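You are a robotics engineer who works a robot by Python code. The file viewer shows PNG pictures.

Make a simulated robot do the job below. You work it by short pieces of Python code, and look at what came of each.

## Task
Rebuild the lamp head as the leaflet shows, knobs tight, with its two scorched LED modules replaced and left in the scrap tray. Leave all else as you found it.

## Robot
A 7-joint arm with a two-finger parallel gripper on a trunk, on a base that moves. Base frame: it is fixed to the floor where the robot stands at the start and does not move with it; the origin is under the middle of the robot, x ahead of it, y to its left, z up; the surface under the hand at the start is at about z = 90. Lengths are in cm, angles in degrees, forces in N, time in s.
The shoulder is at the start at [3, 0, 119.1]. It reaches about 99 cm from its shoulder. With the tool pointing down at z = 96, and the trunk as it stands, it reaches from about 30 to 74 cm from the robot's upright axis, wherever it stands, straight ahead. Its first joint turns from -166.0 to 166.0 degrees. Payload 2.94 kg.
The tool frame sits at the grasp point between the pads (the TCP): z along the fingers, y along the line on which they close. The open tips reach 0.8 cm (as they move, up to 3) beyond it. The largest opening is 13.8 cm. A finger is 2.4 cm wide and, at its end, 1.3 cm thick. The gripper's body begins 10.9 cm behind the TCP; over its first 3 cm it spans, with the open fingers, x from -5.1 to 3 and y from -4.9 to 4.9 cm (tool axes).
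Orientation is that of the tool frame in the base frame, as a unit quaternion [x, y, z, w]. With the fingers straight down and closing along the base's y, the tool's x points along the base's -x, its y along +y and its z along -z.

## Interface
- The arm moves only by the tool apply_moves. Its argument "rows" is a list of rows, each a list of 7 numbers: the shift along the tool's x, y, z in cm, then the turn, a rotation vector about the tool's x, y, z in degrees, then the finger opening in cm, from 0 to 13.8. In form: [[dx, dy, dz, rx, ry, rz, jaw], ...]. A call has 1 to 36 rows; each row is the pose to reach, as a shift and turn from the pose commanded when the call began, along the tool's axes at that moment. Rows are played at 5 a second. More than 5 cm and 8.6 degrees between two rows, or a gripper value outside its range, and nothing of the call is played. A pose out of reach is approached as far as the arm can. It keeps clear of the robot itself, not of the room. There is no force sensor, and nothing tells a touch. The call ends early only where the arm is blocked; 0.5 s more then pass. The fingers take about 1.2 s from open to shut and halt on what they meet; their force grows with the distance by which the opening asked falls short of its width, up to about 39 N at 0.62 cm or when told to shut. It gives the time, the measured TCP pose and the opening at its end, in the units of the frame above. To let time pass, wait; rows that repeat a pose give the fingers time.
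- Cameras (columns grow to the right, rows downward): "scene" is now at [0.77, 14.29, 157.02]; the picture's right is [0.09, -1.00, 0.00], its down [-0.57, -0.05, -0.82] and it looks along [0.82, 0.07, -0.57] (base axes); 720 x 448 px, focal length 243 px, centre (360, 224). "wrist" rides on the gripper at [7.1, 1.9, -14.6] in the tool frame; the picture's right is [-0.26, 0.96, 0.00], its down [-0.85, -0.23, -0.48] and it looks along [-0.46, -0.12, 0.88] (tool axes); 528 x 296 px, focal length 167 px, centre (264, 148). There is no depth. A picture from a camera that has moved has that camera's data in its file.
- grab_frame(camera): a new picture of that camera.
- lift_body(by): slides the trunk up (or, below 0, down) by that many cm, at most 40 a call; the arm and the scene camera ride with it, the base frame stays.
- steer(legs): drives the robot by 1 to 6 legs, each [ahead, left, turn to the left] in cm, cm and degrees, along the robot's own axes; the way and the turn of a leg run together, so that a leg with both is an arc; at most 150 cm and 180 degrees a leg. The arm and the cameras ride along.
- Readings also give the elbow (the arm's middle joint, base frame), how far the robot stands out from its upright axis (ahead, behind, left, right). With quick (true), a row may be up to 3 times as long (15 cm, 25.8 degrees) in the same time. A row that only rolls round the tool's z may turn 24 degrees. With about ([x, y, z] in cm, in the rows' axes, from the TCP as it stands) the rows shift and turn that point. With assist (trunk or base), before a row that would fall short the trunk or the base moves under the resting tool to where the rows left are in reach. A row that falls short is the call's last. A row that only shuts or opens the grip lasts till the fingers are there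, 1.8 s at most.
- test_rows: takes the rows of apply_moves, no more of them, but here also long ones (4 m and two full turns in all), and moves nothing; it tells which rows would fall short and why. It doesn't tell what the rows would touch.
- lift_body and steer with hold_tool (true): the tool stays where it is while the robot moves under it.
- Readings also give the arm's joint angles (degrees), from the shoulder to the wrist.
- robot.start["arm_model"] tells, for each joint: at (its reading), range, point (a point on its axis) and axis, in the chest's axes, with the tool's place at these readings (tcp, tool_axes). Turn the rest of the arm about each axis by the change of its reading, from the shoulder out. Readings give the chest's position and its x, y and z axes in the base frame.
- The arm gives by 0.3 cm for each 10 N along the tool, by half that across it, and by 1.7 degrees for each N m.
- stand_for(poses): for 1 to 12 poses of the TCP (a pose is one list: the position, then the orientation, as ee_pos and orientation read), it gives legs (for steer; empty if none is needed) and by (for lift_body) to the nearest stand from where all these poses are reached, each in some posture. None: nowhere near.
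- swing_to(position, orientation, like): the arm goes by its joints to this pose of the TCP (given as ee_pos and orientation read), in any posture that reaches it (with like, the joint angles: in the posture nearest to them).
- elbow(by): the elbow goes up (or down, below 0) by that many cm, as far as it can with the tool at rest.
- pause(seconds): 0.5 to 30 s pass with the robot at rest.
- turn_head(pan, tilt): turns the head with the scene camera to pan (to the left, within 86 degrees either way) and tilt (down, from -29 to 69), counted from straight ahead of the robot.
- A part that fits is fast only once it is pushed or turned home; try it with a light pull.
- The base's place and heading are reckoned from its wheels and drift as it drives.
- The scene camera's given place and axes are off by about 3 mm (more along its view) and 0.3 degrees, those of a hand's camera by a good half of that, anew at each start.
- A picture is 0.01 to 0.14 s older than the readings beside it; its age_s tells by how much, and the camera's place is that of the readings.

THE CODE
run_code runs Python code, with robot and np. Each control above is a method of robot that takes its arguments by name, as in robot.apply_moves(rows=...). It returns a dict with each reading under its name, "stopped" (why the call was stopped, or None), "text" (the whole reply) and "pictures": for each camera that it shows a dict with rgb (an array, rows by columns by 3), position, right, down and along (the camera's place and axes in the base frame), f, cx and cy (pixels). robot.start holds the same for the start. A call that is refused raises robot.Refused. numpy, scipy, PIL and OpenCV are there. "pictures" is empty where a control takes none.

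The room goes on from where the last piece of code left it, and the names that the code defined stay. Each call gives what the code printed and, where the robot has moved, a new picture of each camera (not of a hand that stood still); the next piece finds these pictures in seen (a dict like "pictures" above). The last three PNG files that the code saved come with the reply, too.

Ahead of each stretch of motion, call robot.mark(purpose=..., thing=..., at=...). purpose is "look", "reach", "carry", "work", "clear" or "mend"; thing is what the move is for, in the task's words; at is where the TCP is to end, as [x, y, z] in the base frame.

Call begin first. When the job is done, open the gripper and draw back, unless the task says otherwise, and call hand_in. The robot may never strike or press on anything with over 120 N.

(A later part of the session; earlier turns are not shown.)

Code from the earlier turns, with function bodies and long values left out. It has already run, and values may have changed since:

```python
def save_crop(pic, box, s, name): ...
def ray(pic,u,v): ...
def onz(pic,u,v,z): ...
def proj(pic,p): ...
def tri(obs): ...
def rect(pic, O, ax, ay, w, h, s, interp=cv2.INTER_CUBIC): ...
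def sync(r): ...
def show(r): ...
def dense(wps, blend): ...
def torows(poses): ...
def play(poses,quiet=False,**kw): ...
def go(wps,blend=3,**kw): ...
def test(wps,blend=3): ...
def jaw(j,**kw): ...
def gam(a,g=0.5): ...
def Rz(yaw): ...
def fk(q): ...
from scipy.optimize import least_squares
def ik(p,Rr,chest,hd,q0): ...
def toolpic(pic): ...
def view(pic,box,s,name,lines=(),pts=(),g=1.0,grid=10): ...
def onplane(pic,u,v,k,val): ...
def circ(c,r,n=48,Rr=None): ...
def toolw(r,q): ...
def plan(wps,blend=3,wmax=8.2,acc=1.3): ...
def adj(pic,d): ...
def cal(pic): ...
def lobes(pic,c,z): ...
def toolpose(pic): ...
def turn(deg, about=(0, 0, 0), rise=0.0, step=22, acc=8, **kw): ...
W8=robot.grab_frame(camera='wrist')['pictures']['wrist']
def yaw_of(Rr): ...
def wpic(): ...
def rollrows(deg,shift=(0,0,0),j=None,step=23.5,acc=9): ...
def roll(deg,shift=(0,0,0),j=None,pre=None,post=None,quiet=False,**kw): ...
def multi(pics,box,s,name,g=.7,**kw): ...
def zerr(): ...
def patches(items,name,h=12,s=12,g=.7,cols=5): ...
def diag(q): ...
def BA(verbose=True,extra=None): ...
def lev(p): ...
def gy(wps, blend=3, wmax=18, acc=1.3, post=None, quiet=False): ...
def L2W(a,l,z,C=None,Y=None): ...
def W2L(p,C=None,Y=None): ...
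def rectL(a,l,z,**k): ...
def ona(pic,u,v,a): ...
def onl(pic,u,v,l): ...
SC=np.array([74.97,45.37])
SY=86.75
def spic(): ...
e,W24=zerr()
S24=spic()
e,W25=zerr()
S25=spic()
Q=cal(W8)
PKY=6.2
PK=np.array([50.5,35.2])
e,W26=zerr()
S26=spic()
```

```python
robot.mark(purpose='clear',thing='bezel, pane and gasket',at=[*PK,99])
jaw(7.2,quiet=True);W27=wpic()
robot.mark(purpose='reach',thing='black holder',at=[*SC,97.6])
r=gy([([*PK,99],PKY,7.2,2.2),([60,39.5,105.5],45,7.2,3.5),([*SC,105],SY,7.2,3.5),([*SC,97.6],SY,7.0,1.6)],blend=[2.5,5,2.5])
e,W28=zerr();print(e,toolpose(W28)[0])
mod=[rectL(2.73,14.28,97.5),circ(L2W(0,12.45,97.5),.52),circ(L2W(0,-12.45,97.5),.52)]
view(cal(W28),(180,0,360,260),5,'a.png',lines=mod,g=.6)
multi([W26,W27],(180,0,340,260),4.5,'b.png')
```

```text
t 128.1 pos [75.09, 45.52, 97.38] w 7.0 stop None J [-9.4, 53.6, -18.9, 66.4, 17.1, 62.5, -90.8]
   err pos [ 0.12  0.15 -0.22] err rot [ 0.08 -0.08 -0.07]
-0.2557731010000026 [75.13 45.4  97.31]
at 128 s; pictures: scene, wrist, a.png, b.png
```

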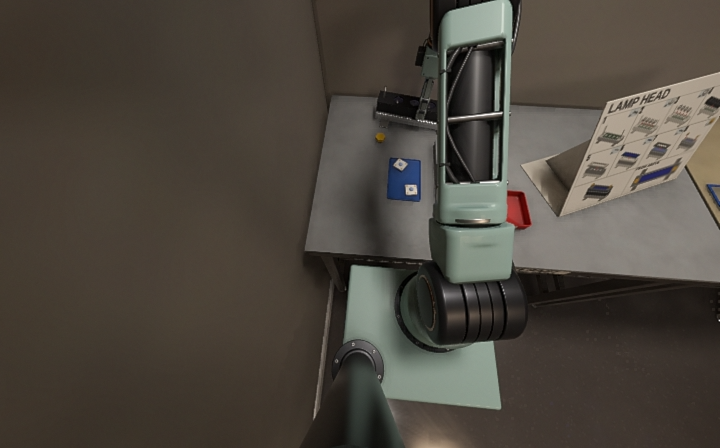

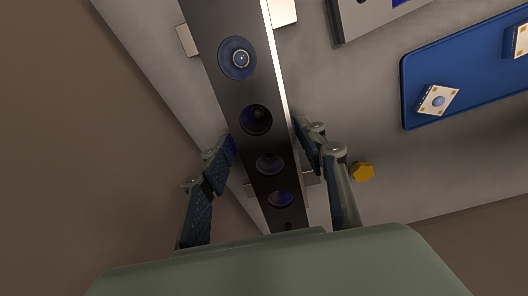

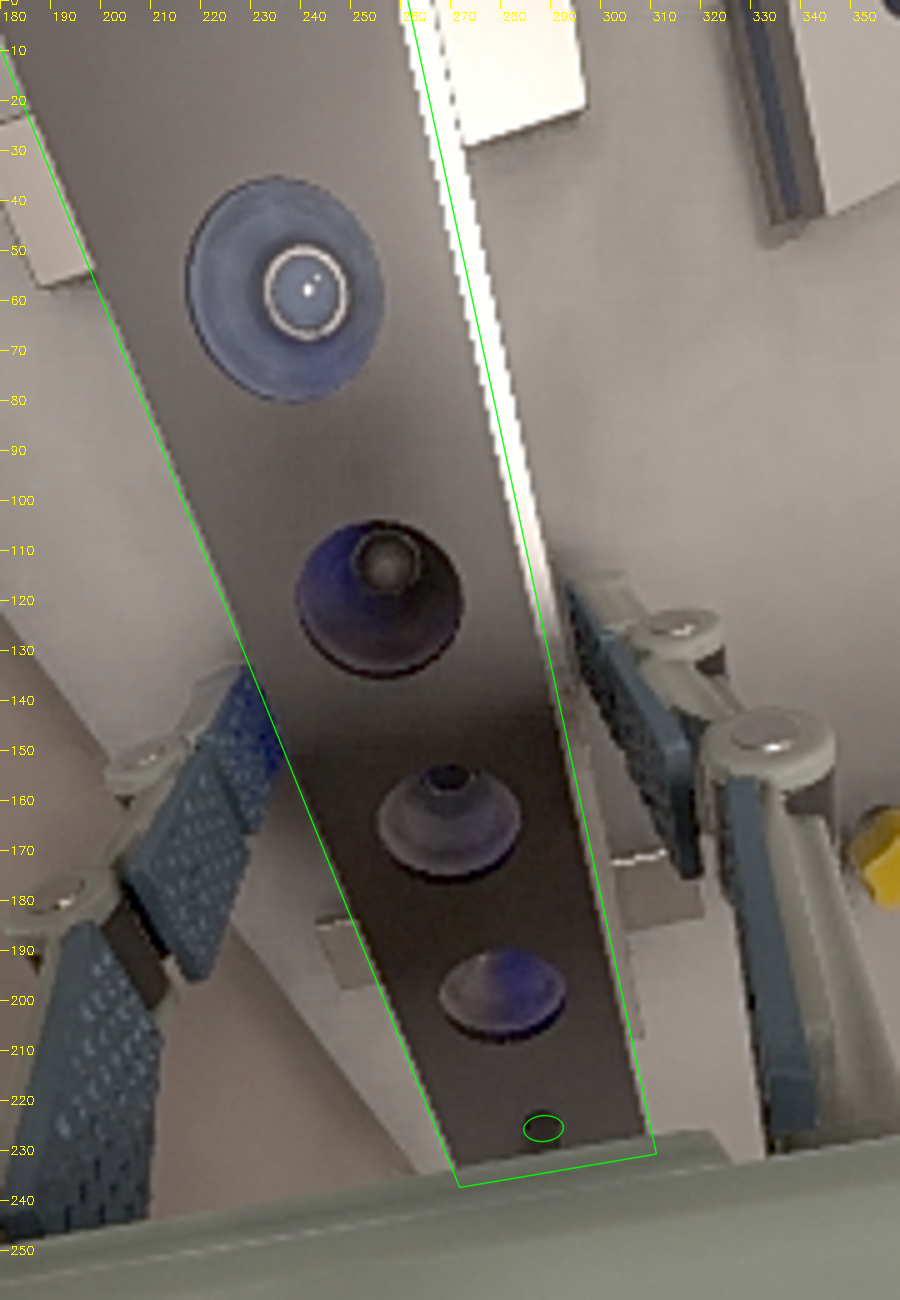

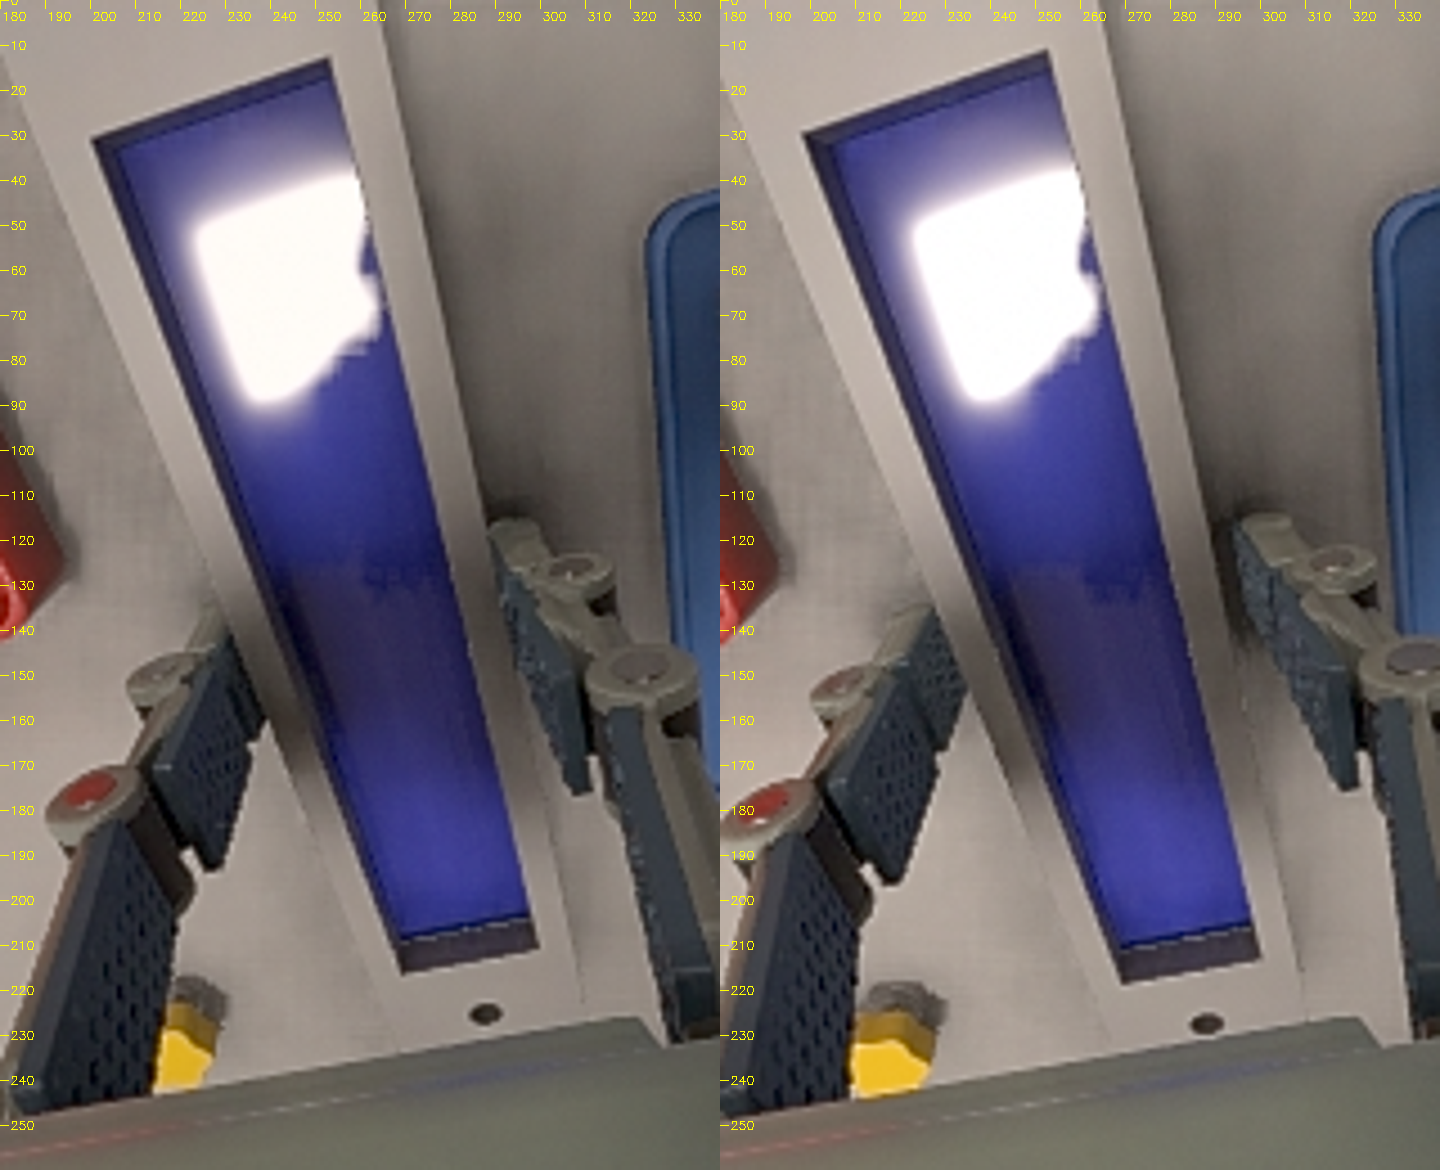

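```python
r=jaw(0);e,W29=zerr();S29=spic()
robot.mark(purpose='carry',thing='black holder',at=[52,65,94.2])
r=gy([([*SC,103.6],SY,0,.8)],acc=.5);e,W30=zerr();S30=spic();print(e)
multi([S29,S30],(365,55,445,140),10,'a.png')
multi([W29,W30],(180,0,340,260),4.5,'b.png')
```

```text
t 129.1 pos [75.11, 45.5, 97.4] w 5.4 stop None J [-9.3, 53.6, -18.8, 66.4, 17.1, 62.5, -90.8]
   err pos [ 0.14  0.13 -0.2 ] err rot [ 0.08 -0.08 -0.07]
t 131.3 pos [75.06, 45.36, 103.48] w 5.4 stop None J [-9.1, 49.6, -19.1, 63.4, 15.4, 69.2, -89.7]
   err pos [ 0.09 -0.01 -0.12] err rot [ 0.08 -0.08 -0.07]
-0.11684835225000256
at 131 s; pictures: scene, wrist, a.png, b.png
```

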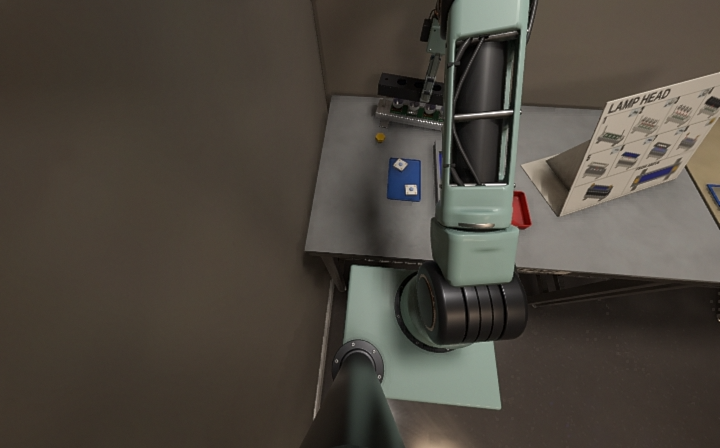

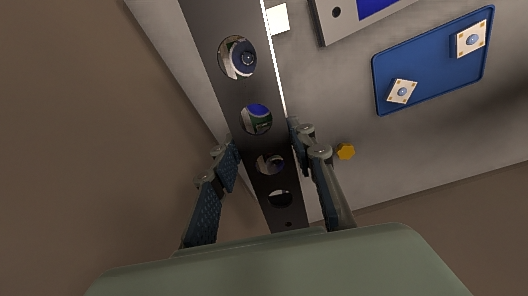

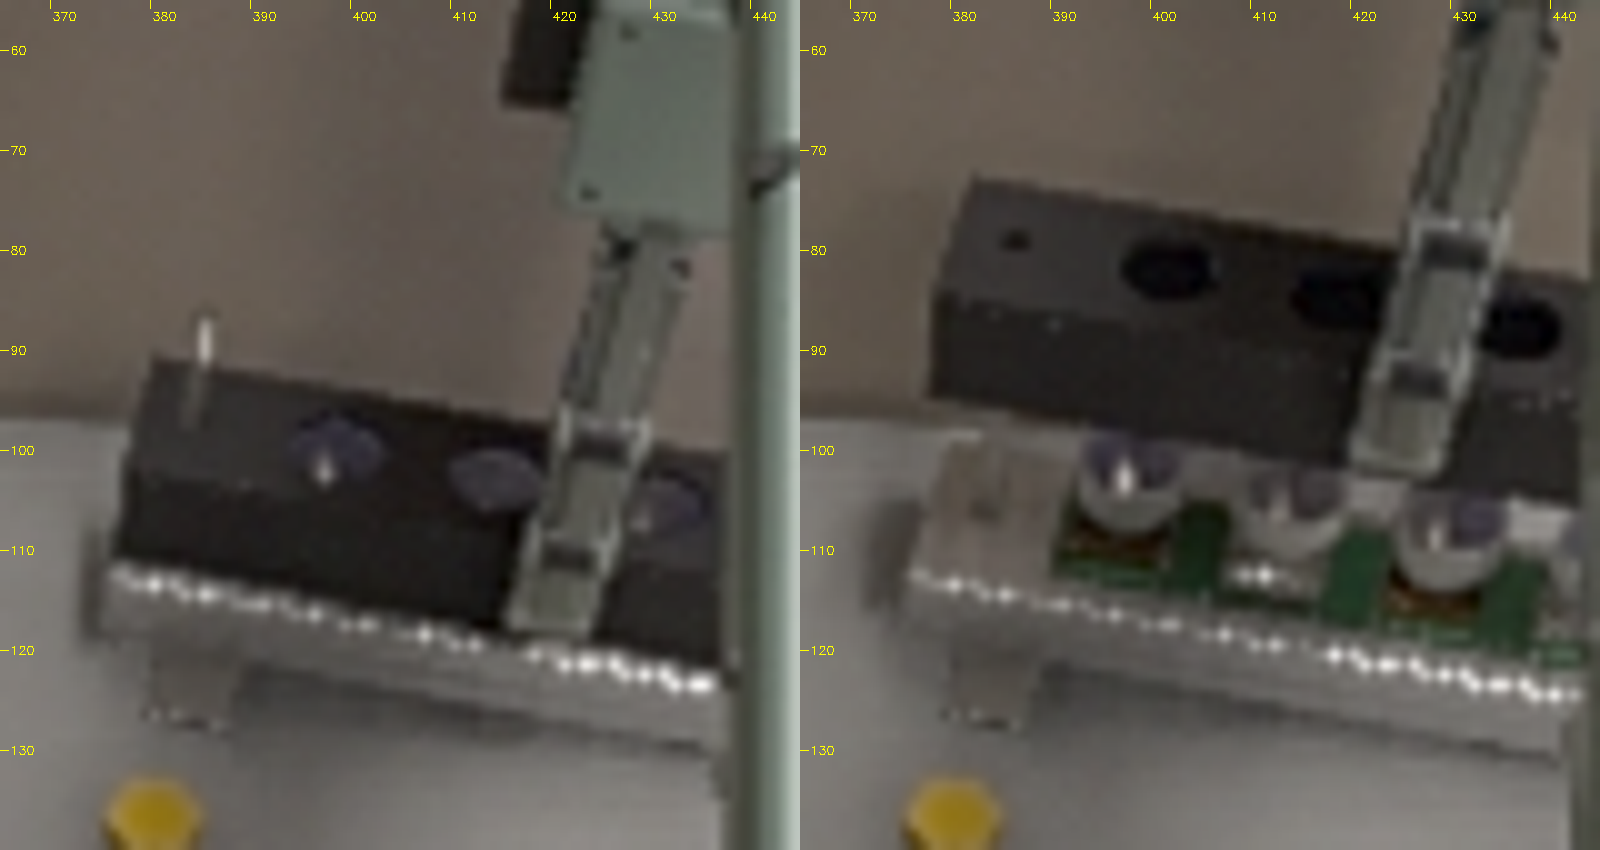

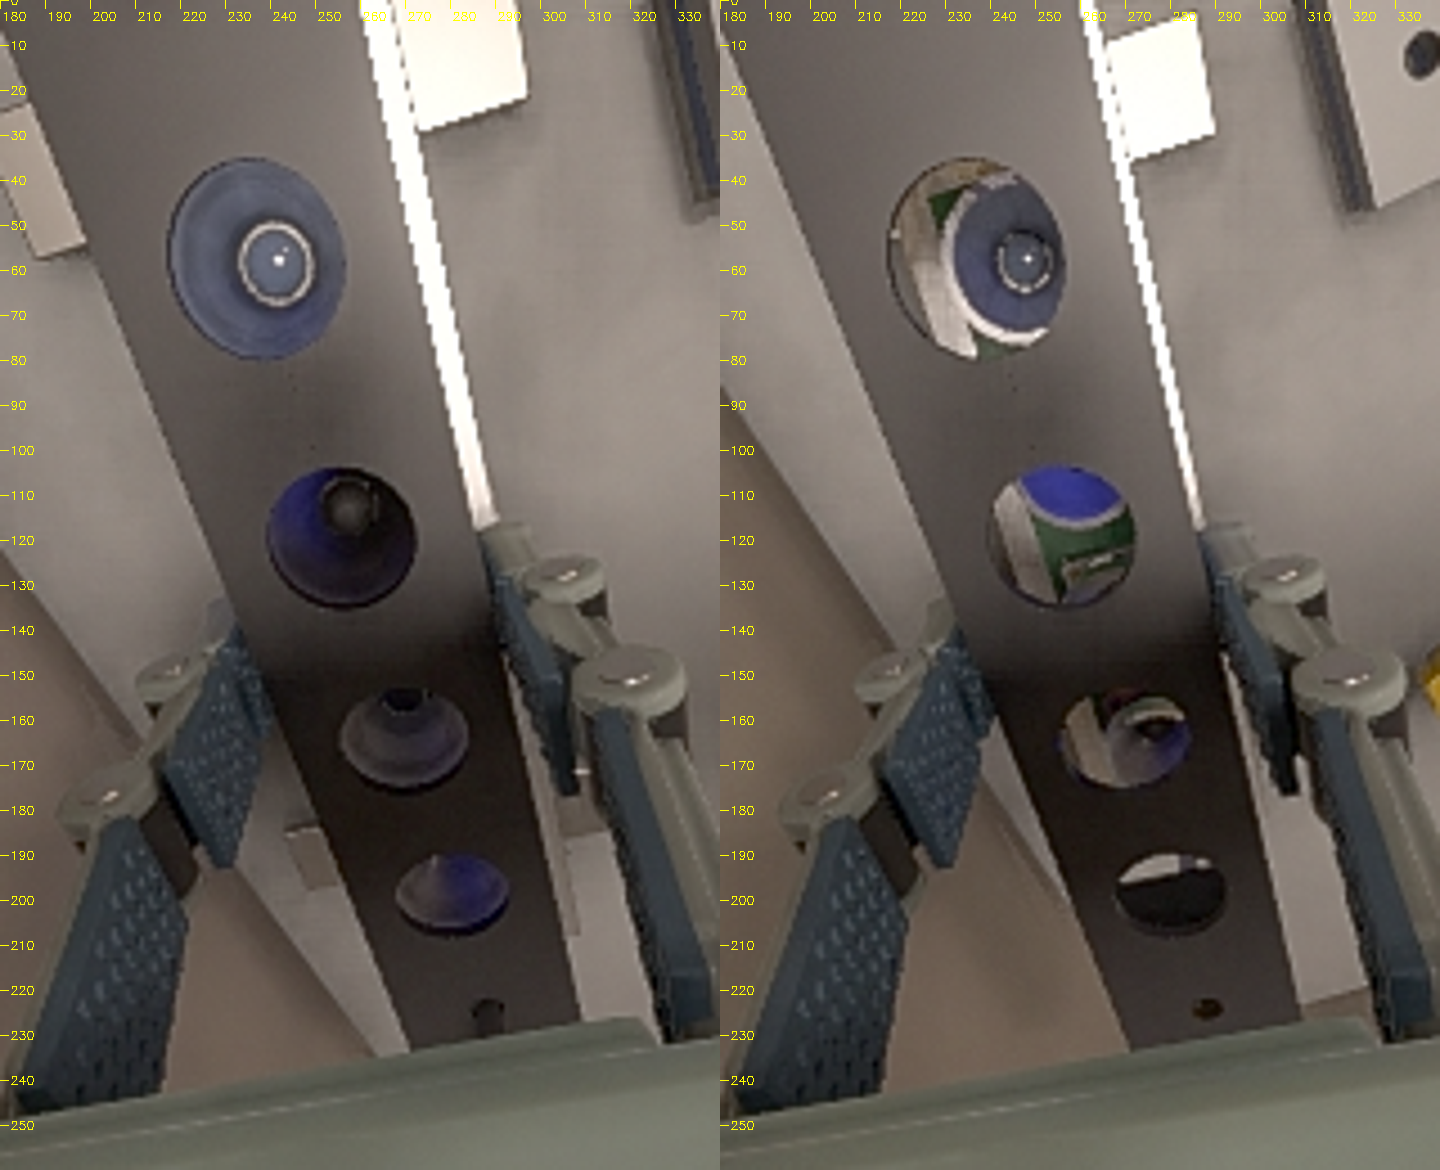

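```python
HP=np.array([52.0,64.5]);HY=6.2
robot.mark(purpose='carry',thing='black holder',at=[*HP,94.1])
r=gy([([*SC,105.6],SY,0,1.0),([*SC,107.8],SY,0,1.5),([56,61,106.5],22,0,3.0),([*HP,101],HY,0,2.4),([*HP,95.2],HY,0,2),([*HP,94.1],HY,0,.45)],blend=[0,1.7,5,3,0],wmax=7.5,acc=1.0)
e,W31=zerr();S31=spic();print(e,r['elbow'])
view(cal(W31),(0,100,260,296),6,'a.png',g=.7)
view(cal(S31),(340,60,490,230),7,'b.png',g=.7)
```

```text
t 136.1 pos [52.03, 64.51, 94.05] w 5.4 stop None J [-51.5, 38.6, -32.2, 108.6, 30.0, 41.4, 1.3]
   err pos [ 0.03  0.01 -0.05] err rot [-0.11 -0.12  0.45]
-0.042983227500002386 [27.23, 59.59, 145.59]
at 136 s; pictures: scene, wrist, a.png, b.png
```

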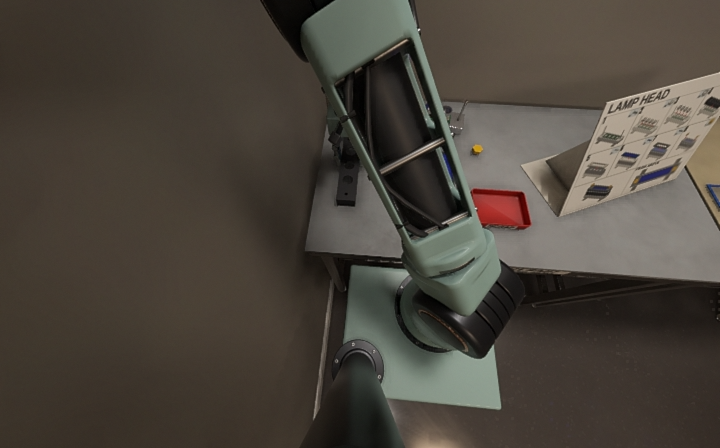

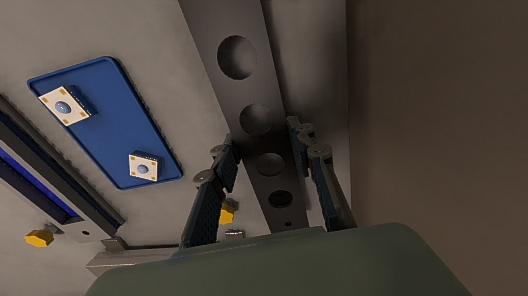

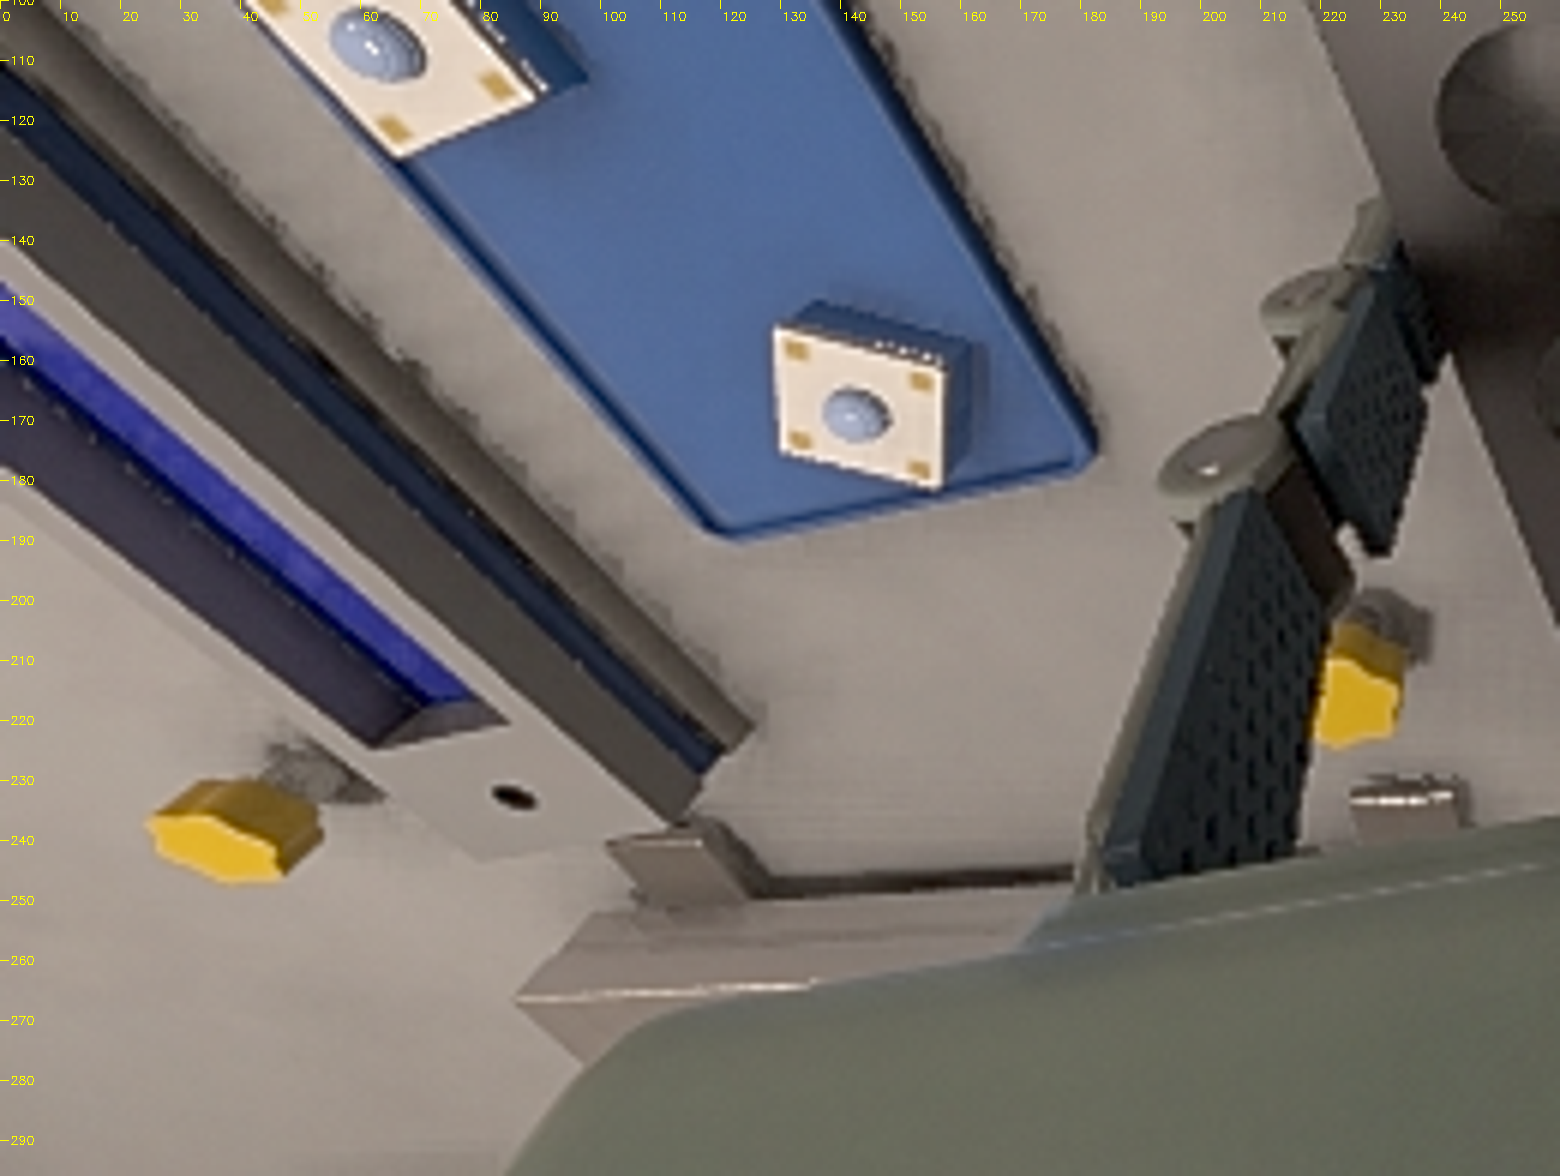

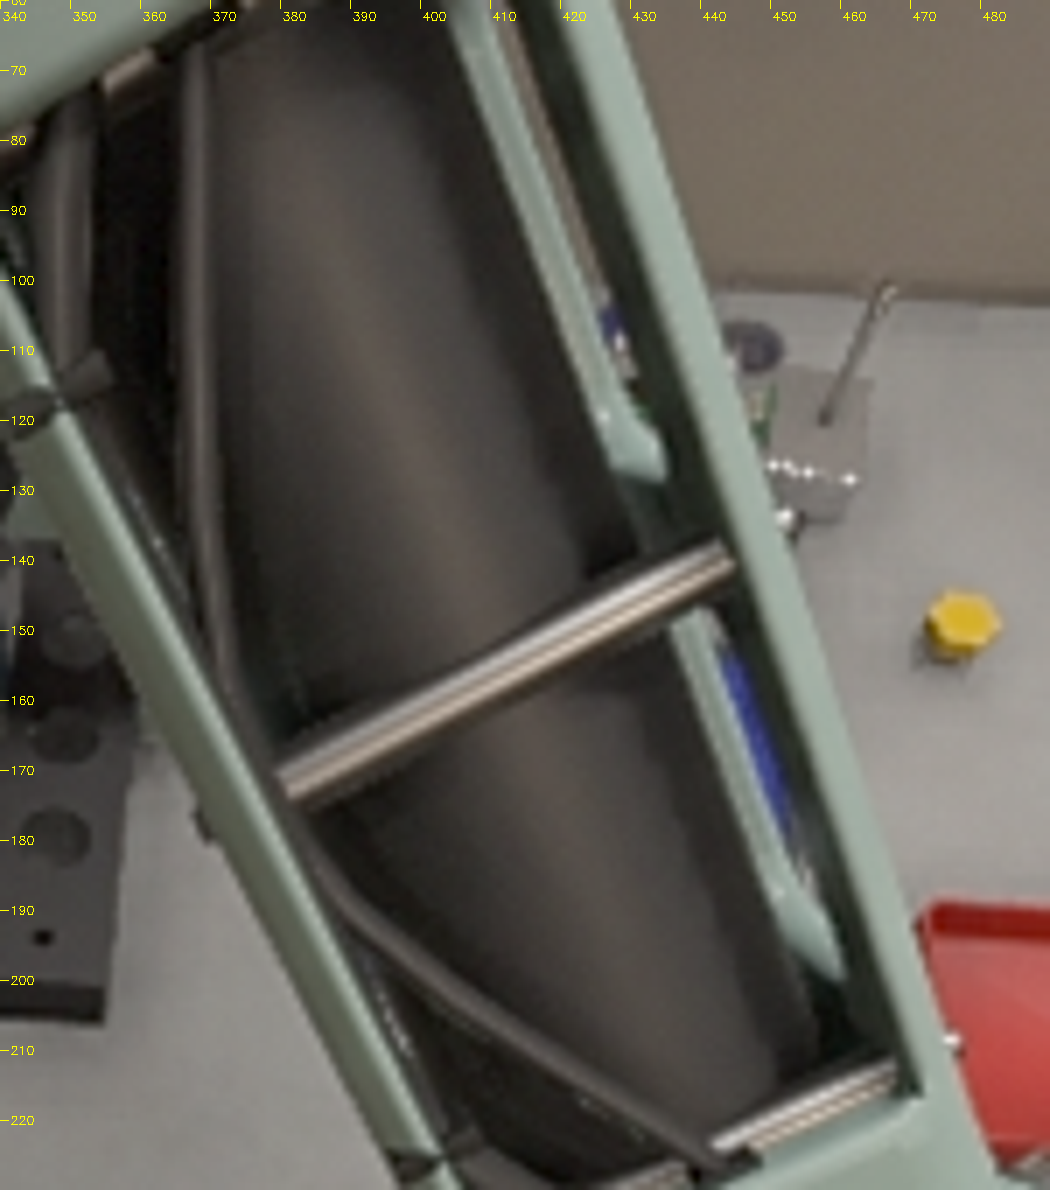

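```python
r=gy([([*HP,93.8],HY,0,.3)]);e,W32=zerr();print(e,toolpose(W32)[0],toolpose(W31)[0])
Q=cal(W31)
print([onz(Q,u,v,91.82) for u,v in [(129,154),(157.3,161.5),(156.5,182),(130,175.5)]])
print('gasket',onz(Q,112,238.5,93.3),[ (z,onz(Q,125.5,220.5,z)) for z in (90.0,90.2,90.4)])
```

```text
t 136.6 pos [52.02, 64.51, 94.05] w 5.4 stop None J [-51.4, 38.7, -32.2, 108.5, 30.0, 41.4, 1.3]
   err pos [0.02 0.01 0.25] err rot [-0.11 -0.12  0.45]
0.2585642874499996 [52.24 64.38 94.07] [52.24 64.38 94.06]
[array([52.25, 48.42, 91.82]), array([53.74, 51.23, 91.82]), array([56.71, 49.69, 91.82]), array([55.21, 46.85, 91.82])]
gasket [64.85 39.6  93.3 ] [(90.0, array([65.  , 39.08, 90.  ])), (90.2, array([64.78, 39.37, 90.2 ])), (90.4, array([64.57, 39.65, 90.4 ]))]
at 137 s; pictures: scene, wrist
```

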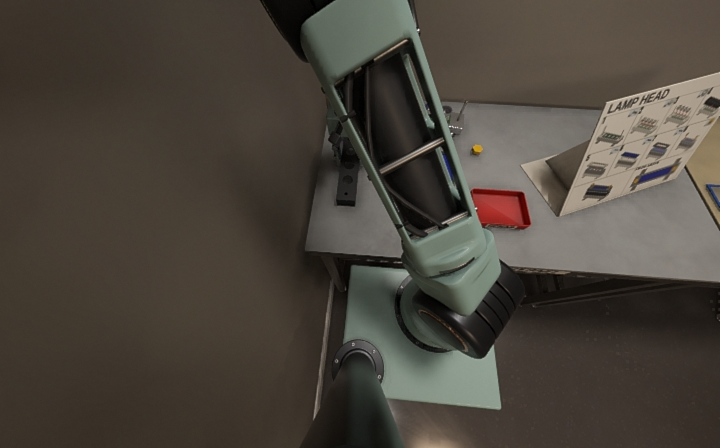

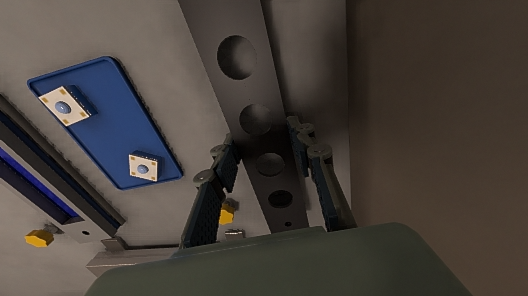

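```python
robot.mark(purpose='clear',thing='black holder',at=[*HP,100])
jaw(6.8,quiet=True);W33=wpic()
def CW(a,l): return L2W(a,l,0,C=SC,Y=-3.1)[:2]   # commanded place of a point of the lamp
c4=CW(0,7.5)
robot.mark(purpose='reach',thing='reflector cup over the left scorched module',at=[*c4,98.5])
r=gy([([*HP,100],HY,6.8,2.2),([62,57,106],45,6,3.5),([*c4,105.5],SY,5.2,3.5),([*c4,102],SY,5.2,1.6)],blend=[2.5,5,2.0])
e,W34=zerr();S34=spic();print(e,toolpose(W34)[0])
view(cal(W34),(200,0,320,180),8,'a.png',g=.7)
view(cal(W34),(170,0,320,100),10,'b.png',g=.7)
view(cal(S34),(365,70,465,140),12,'c.png',g=.7)
```

```text
t 141.3 pos [75.41, 52.86, 101.82] w 5.22 stop None J [-14.9, 53.5, -18.7, 58.8, 15.9, 69.9, -82.7]
   err pos [ 0.03  0.   -0.18] err rot [-0.08 -0.08 -0.15]
-0.1703071858499925 [ 75.71  52.88 101.84]
at 141 s; pictures: scene, wrist, a.png, b.png, c.png
```

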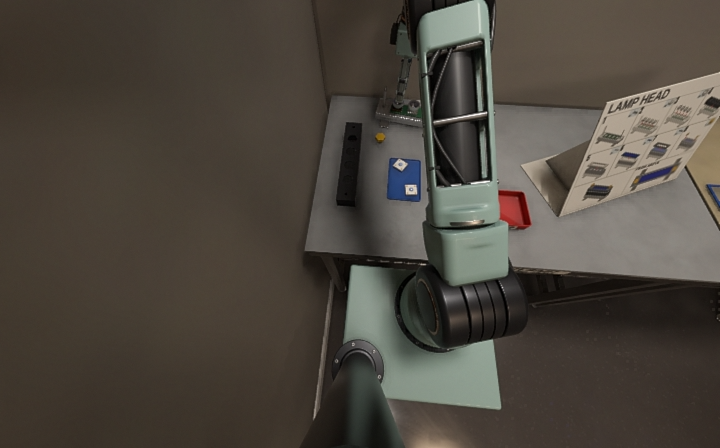

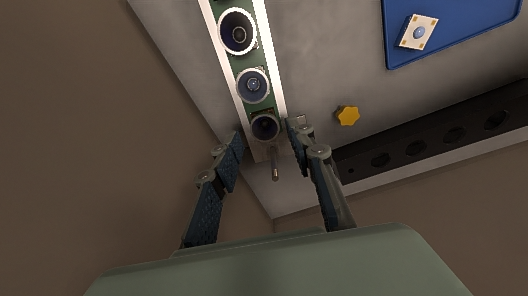

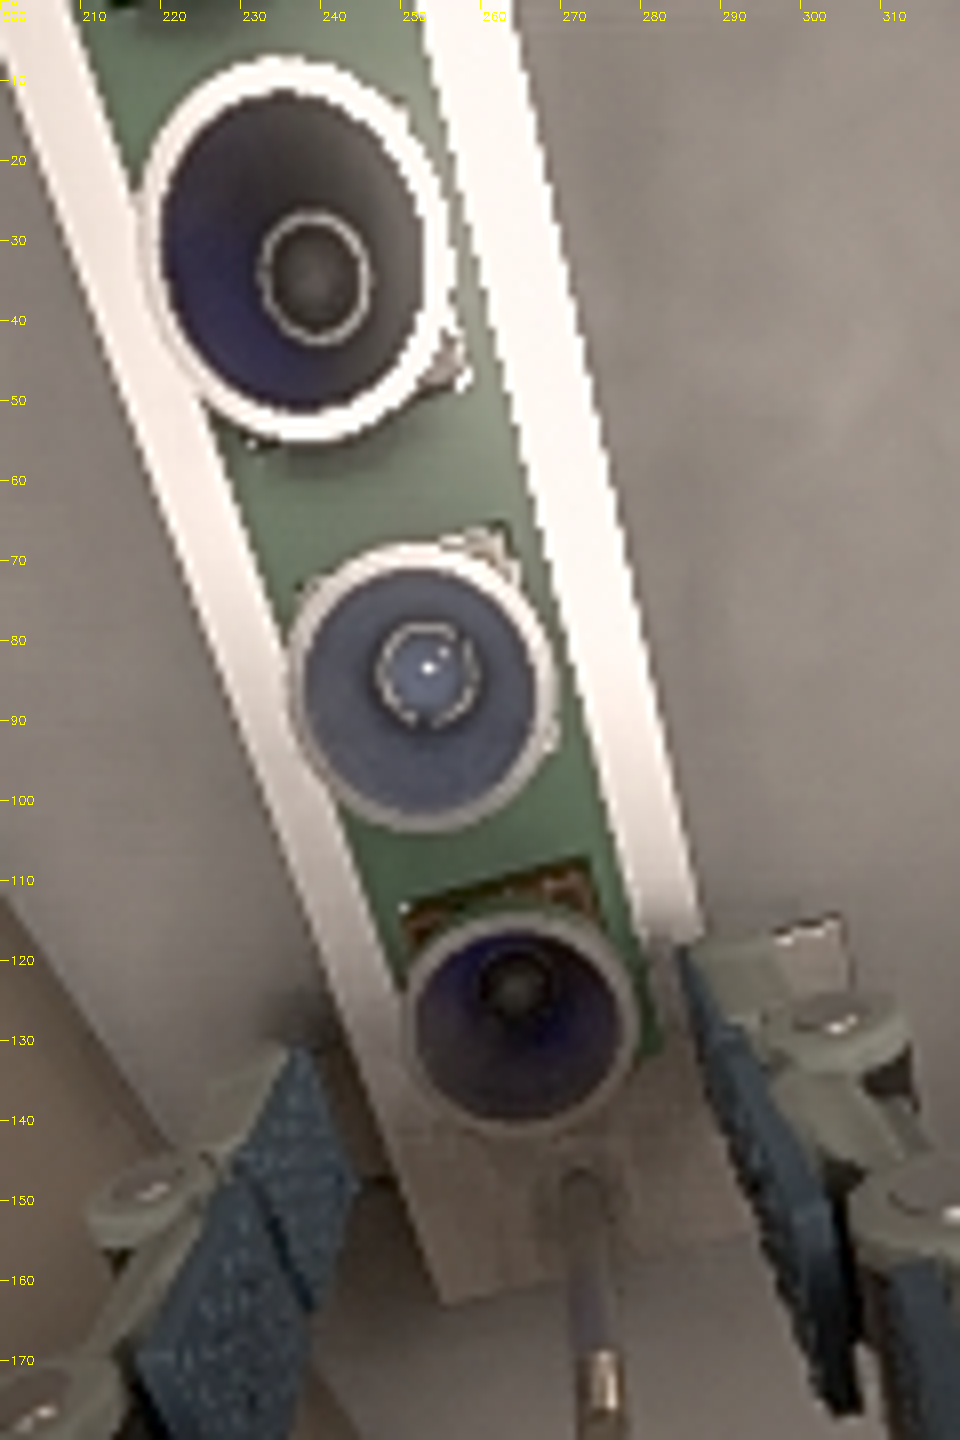

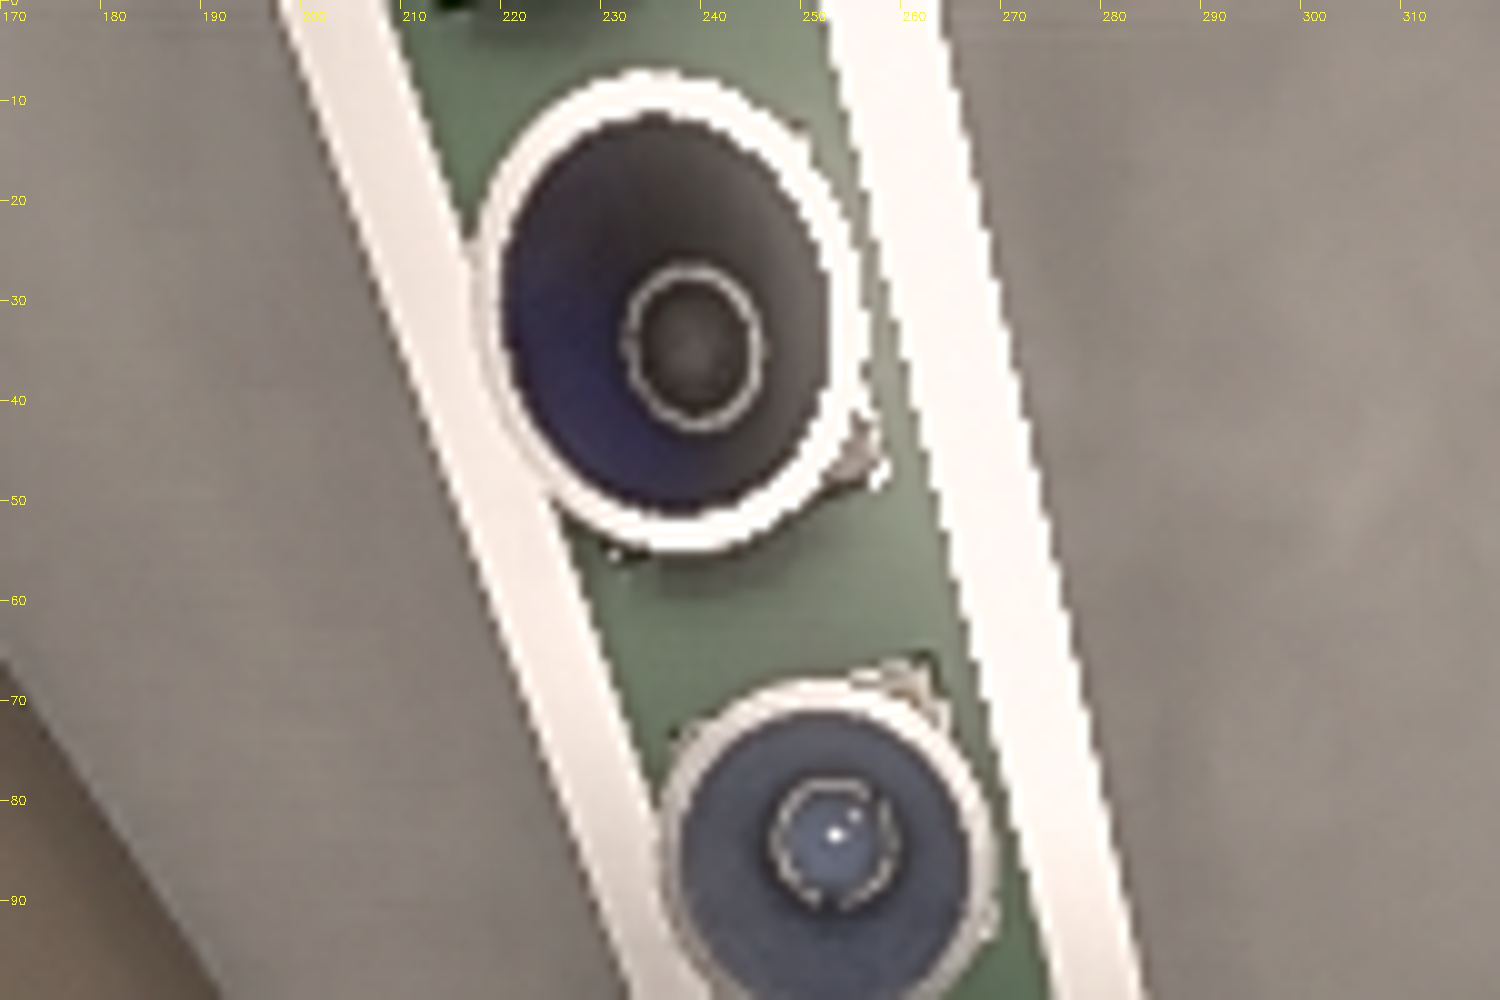

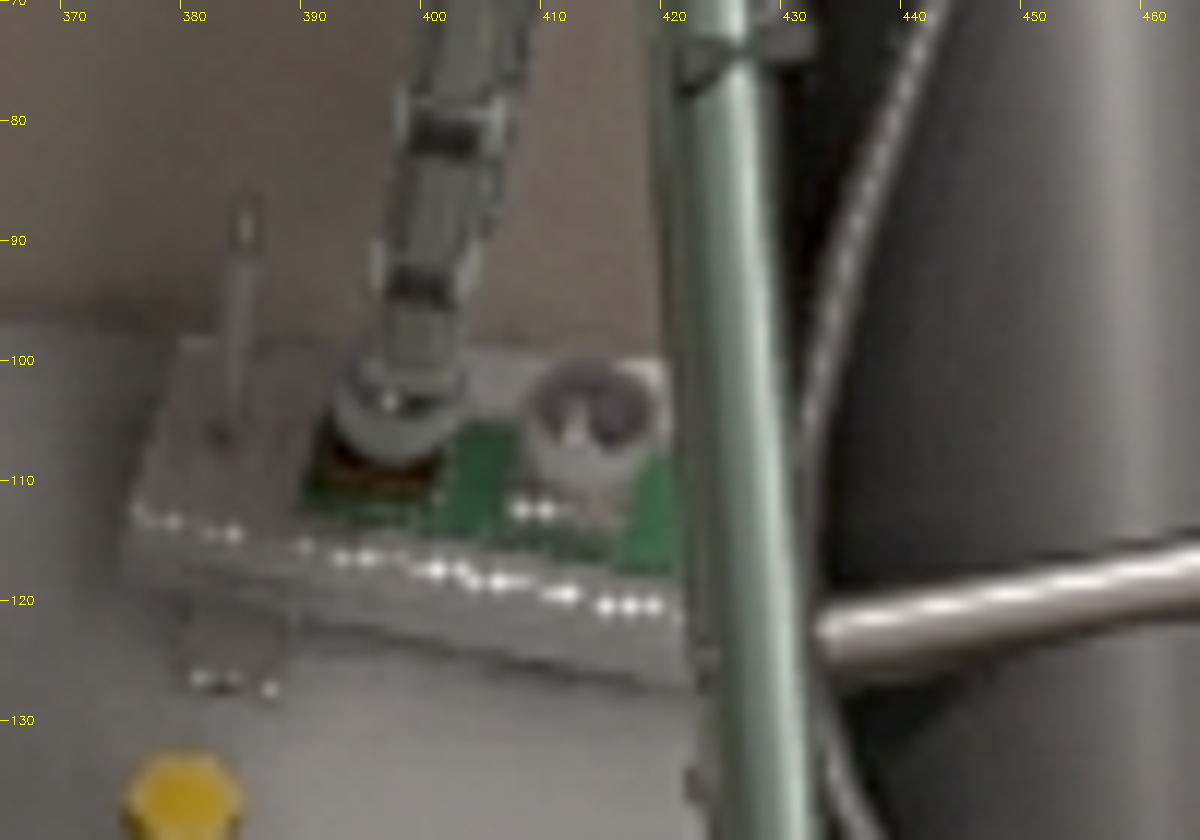

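```python
def fitc(pic,pts,z):
    q=np.array([onz(pic,u,v,z) for u,v in pts])[:,:2]
    s=least_squares(lambda x:np.linalg.norm(q-x[:2],axis=1)-x[2],[*q.mean(0),1]);return np.array([*s.x[:2],z]),s.x[2],np.abs(s.fun).max()
def fitbox(pic,box,z):
    # circle on plane z whose picture has the bounding box (umin,vmin,umax,vmax)
    c=onz(pic,(box[0]+box[2])/2,(box[1]+box[3])/2,z)
    def f(x):
        q=proj(pic,circ([x[0],x[1],z],x[2],360)); return np.r_[q.min(0),q.max(0)]-box
    s=least_squares(f,[c[0],c[1],1.5]); return np.array([*s.x[:2],z]),s.x[2],np.abs(s.fun).max()
Q=cal(W28)
for b in [(217,35,257,80.4),(239,104,273,135.6),(255.6,152.4,284.4,176.6),(267.8,189.4,293.2,208.4)]:
    for z in (97.2,97.5):
        c,rr,e=fitbox(Q,b,z);print('hole',W2L(c),round(rr,2),round(e,2))
Q=cal(W34)
boxes=[(217.2,7,256.7,55.2),(235.8,67.8,269.6,103.9),(250.2,113.9,280,142)]
for z in (96.6,97.0,97.4):
    for b in boxes:
        c,rr,e=fitbox(Q,b,z);print('cup',W2L(c),round(rr,2),round(e,2))
for z in (94.4,94.8,95.2):
    for b in [(232,26.3,246.7,43.2),(246.8,77.7,260.2,91.2)]:
        c,rr,e=fitbox(Q,b,z);print('bottom',W2L(c),round(rr,2),round(e,2))
    print('mod4 corners',W2L(onz(Q,250,113.3,z)),W2L(onz(Q,273.5,107.3,z)))
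print('stud foot',W2L(onz(Q,272.3,149.5,93.6)),'base corner',W2L(onz(Q,255.2,163,93.6)),'board',W2L(onz(Q,282.5,131.7,93.8)))
print('cam',W2L(Q['position']))
```

```text
hole [ 0.05 -7.65 97.2 ] 1.55 0.03
hole [ 0.   -7.64 97.5 ] 1.52 0.03
hole [ 0.06 -2.46 97.2 ] 1.54 0.26
hole [ 0.01 -2.56 97.5 ] 1.51 0.26
hole [ 0.03  2.66 97.2 ] 1.54 0.09
hole [-0.01  2.46 97.5 ] 1.51 0.09
hole [ 0.05  7.81 97.2 ] 1.54 0.14
hole [ 0.    7.51 97.5 ] 1.51 0.14
cup [ 0.15 -2.47 96.6 ] 1.94 0.12
cup [ 0.16  2.78 96.6 ] 1.92 0.12
cup [ 0.13  8.02 96.6 ] 1.9 0.07
cup [ 0.11 -2.42 97.  ] 1.91 0.12
cup [ 0.12  2.73 97.  ] 1.88 0.12
cup [ 0.09  7.87 97.  ] 1.86 0.07
cup [ 0.06 -2.36 97.4 ] 1.87 0.12
cup [ 0.07  2.68 97.4 ] 1.84 0.12
cup [ 0.05  7.71 97.4 ] 1.83 0.07
bottom [ 0.2  -2.49 94.4 ] 0.79 0.18
bottom [ 0.21  2.84 94.4 ] 0.81 0.17
mod4 corners [ 1.74  6.22 94.4 ] [-1.51  6.26 94.4 ]
bottom [ 0.16 -2.44 94.8 ] 0.77 0.18
bottom [ 0.17  2.79 94.8 ] 0.8 0.17
mod4 corners [ 1.68  6.11 94.8 ] [-1.52  6.16 94.8 ]
bottom [ 0.12 -2.39 95.2 ] 0.76 0.18
bottom [ 0.14  2.75 95.2 ] 0.78 0.17
mod4 corners [ 1.61  6.   95.2 ] [-1.53  6.05 95.2 ]
stud foot [ 0.26 12.89 93.6 ] base corner [ 3.58 14.61 93.6 ] board [-1.92 10.27 93.8 ]
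cam [ -1.86   0.27 116.45]
at 141 s; pictures: none, as the robot has not moved
```

```python
c4=CW(-0.03,7.63)
r=gy([([*c4,98.4],SY,4.9,1.1)]);W35=wpic()
r=jaw(3.35);W36=wpic()
multi([W35,W36],(225,95,305,175),9,'a.png')
```

```text
t 142.4 pos [75.46, 52.98, 98.19] w 4.9 stop None J [-14.7, 55.9, -17.8, 60.4, 16.1, 65.9, -82.9]
   err pos [ 0.11 -0.01 -0.21] err rot [-0.08  0.08 -0.15]
t 142.9 pos [75.42, 52.97, 98.35] w 3.79 stop None J [-14.8, 55.8, -17.8, 60.4, 16.1, 66.0, -82.7]
   err pos [ 0.07 -0.02 -0.05] err rot [-0.08  0.08 -0.15]
at 143 s; pictures: scene, wrist, a.png
```

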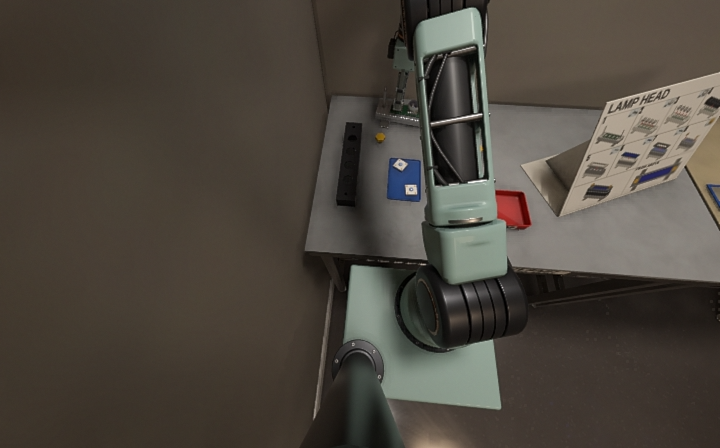

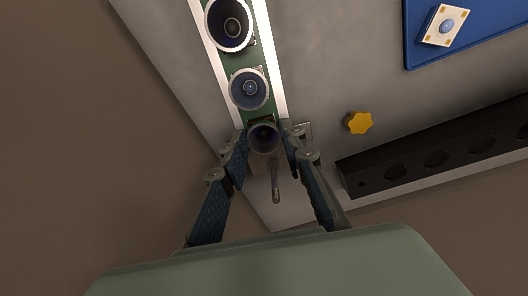

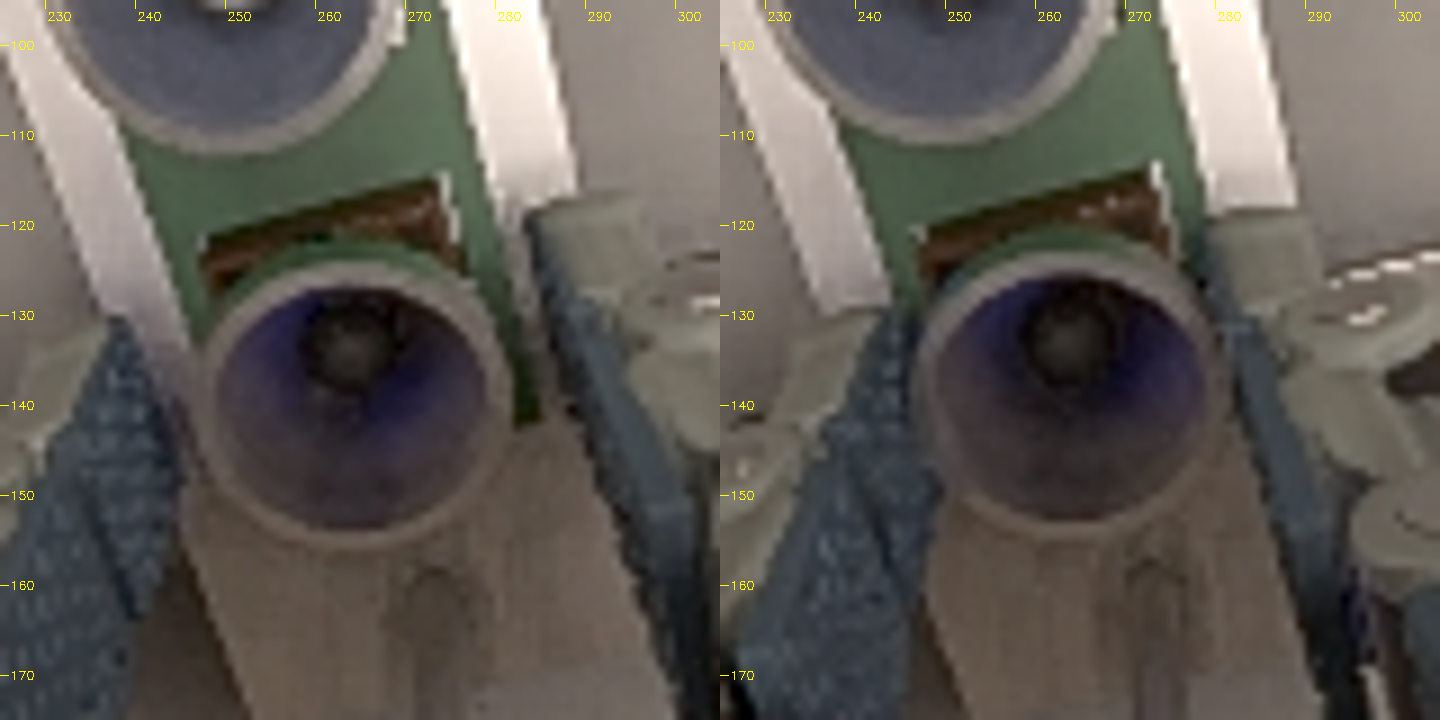

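```python
C4=np.array([64.0,50.2])
robot.mark(purpose='carry',thing='reflector cup',at=[*C4,93.7])
r=gy([([*c4,101.5],SY,3.35,.9),([*C4,100.5],SY,3.35,2.5),([*C4,95.4],SY,3.35,1.6)],blend=[1.3,2.5])
e,W37=zerr();S37=spic();print(e)
view(cal(W37),(225,95,305,175),9,'a.png',g=.7)
view(cal(W37),(0,0,200,200),7,'b.png',g=.7)
```

```text
t 145.8 pos [64.2, 50.09, 95.26] w 3.79 stop None J [-18.2, 41.0, -17.5, 95.1, 15.8, 46.4, -86.9]
   err pos [ 0.2  -0.11 -0.14] err rot [-0.08  0.08 -0.15]
-0.1669401856999997
at 146 s; pictures: scene, wrist, a.png, b.png
```

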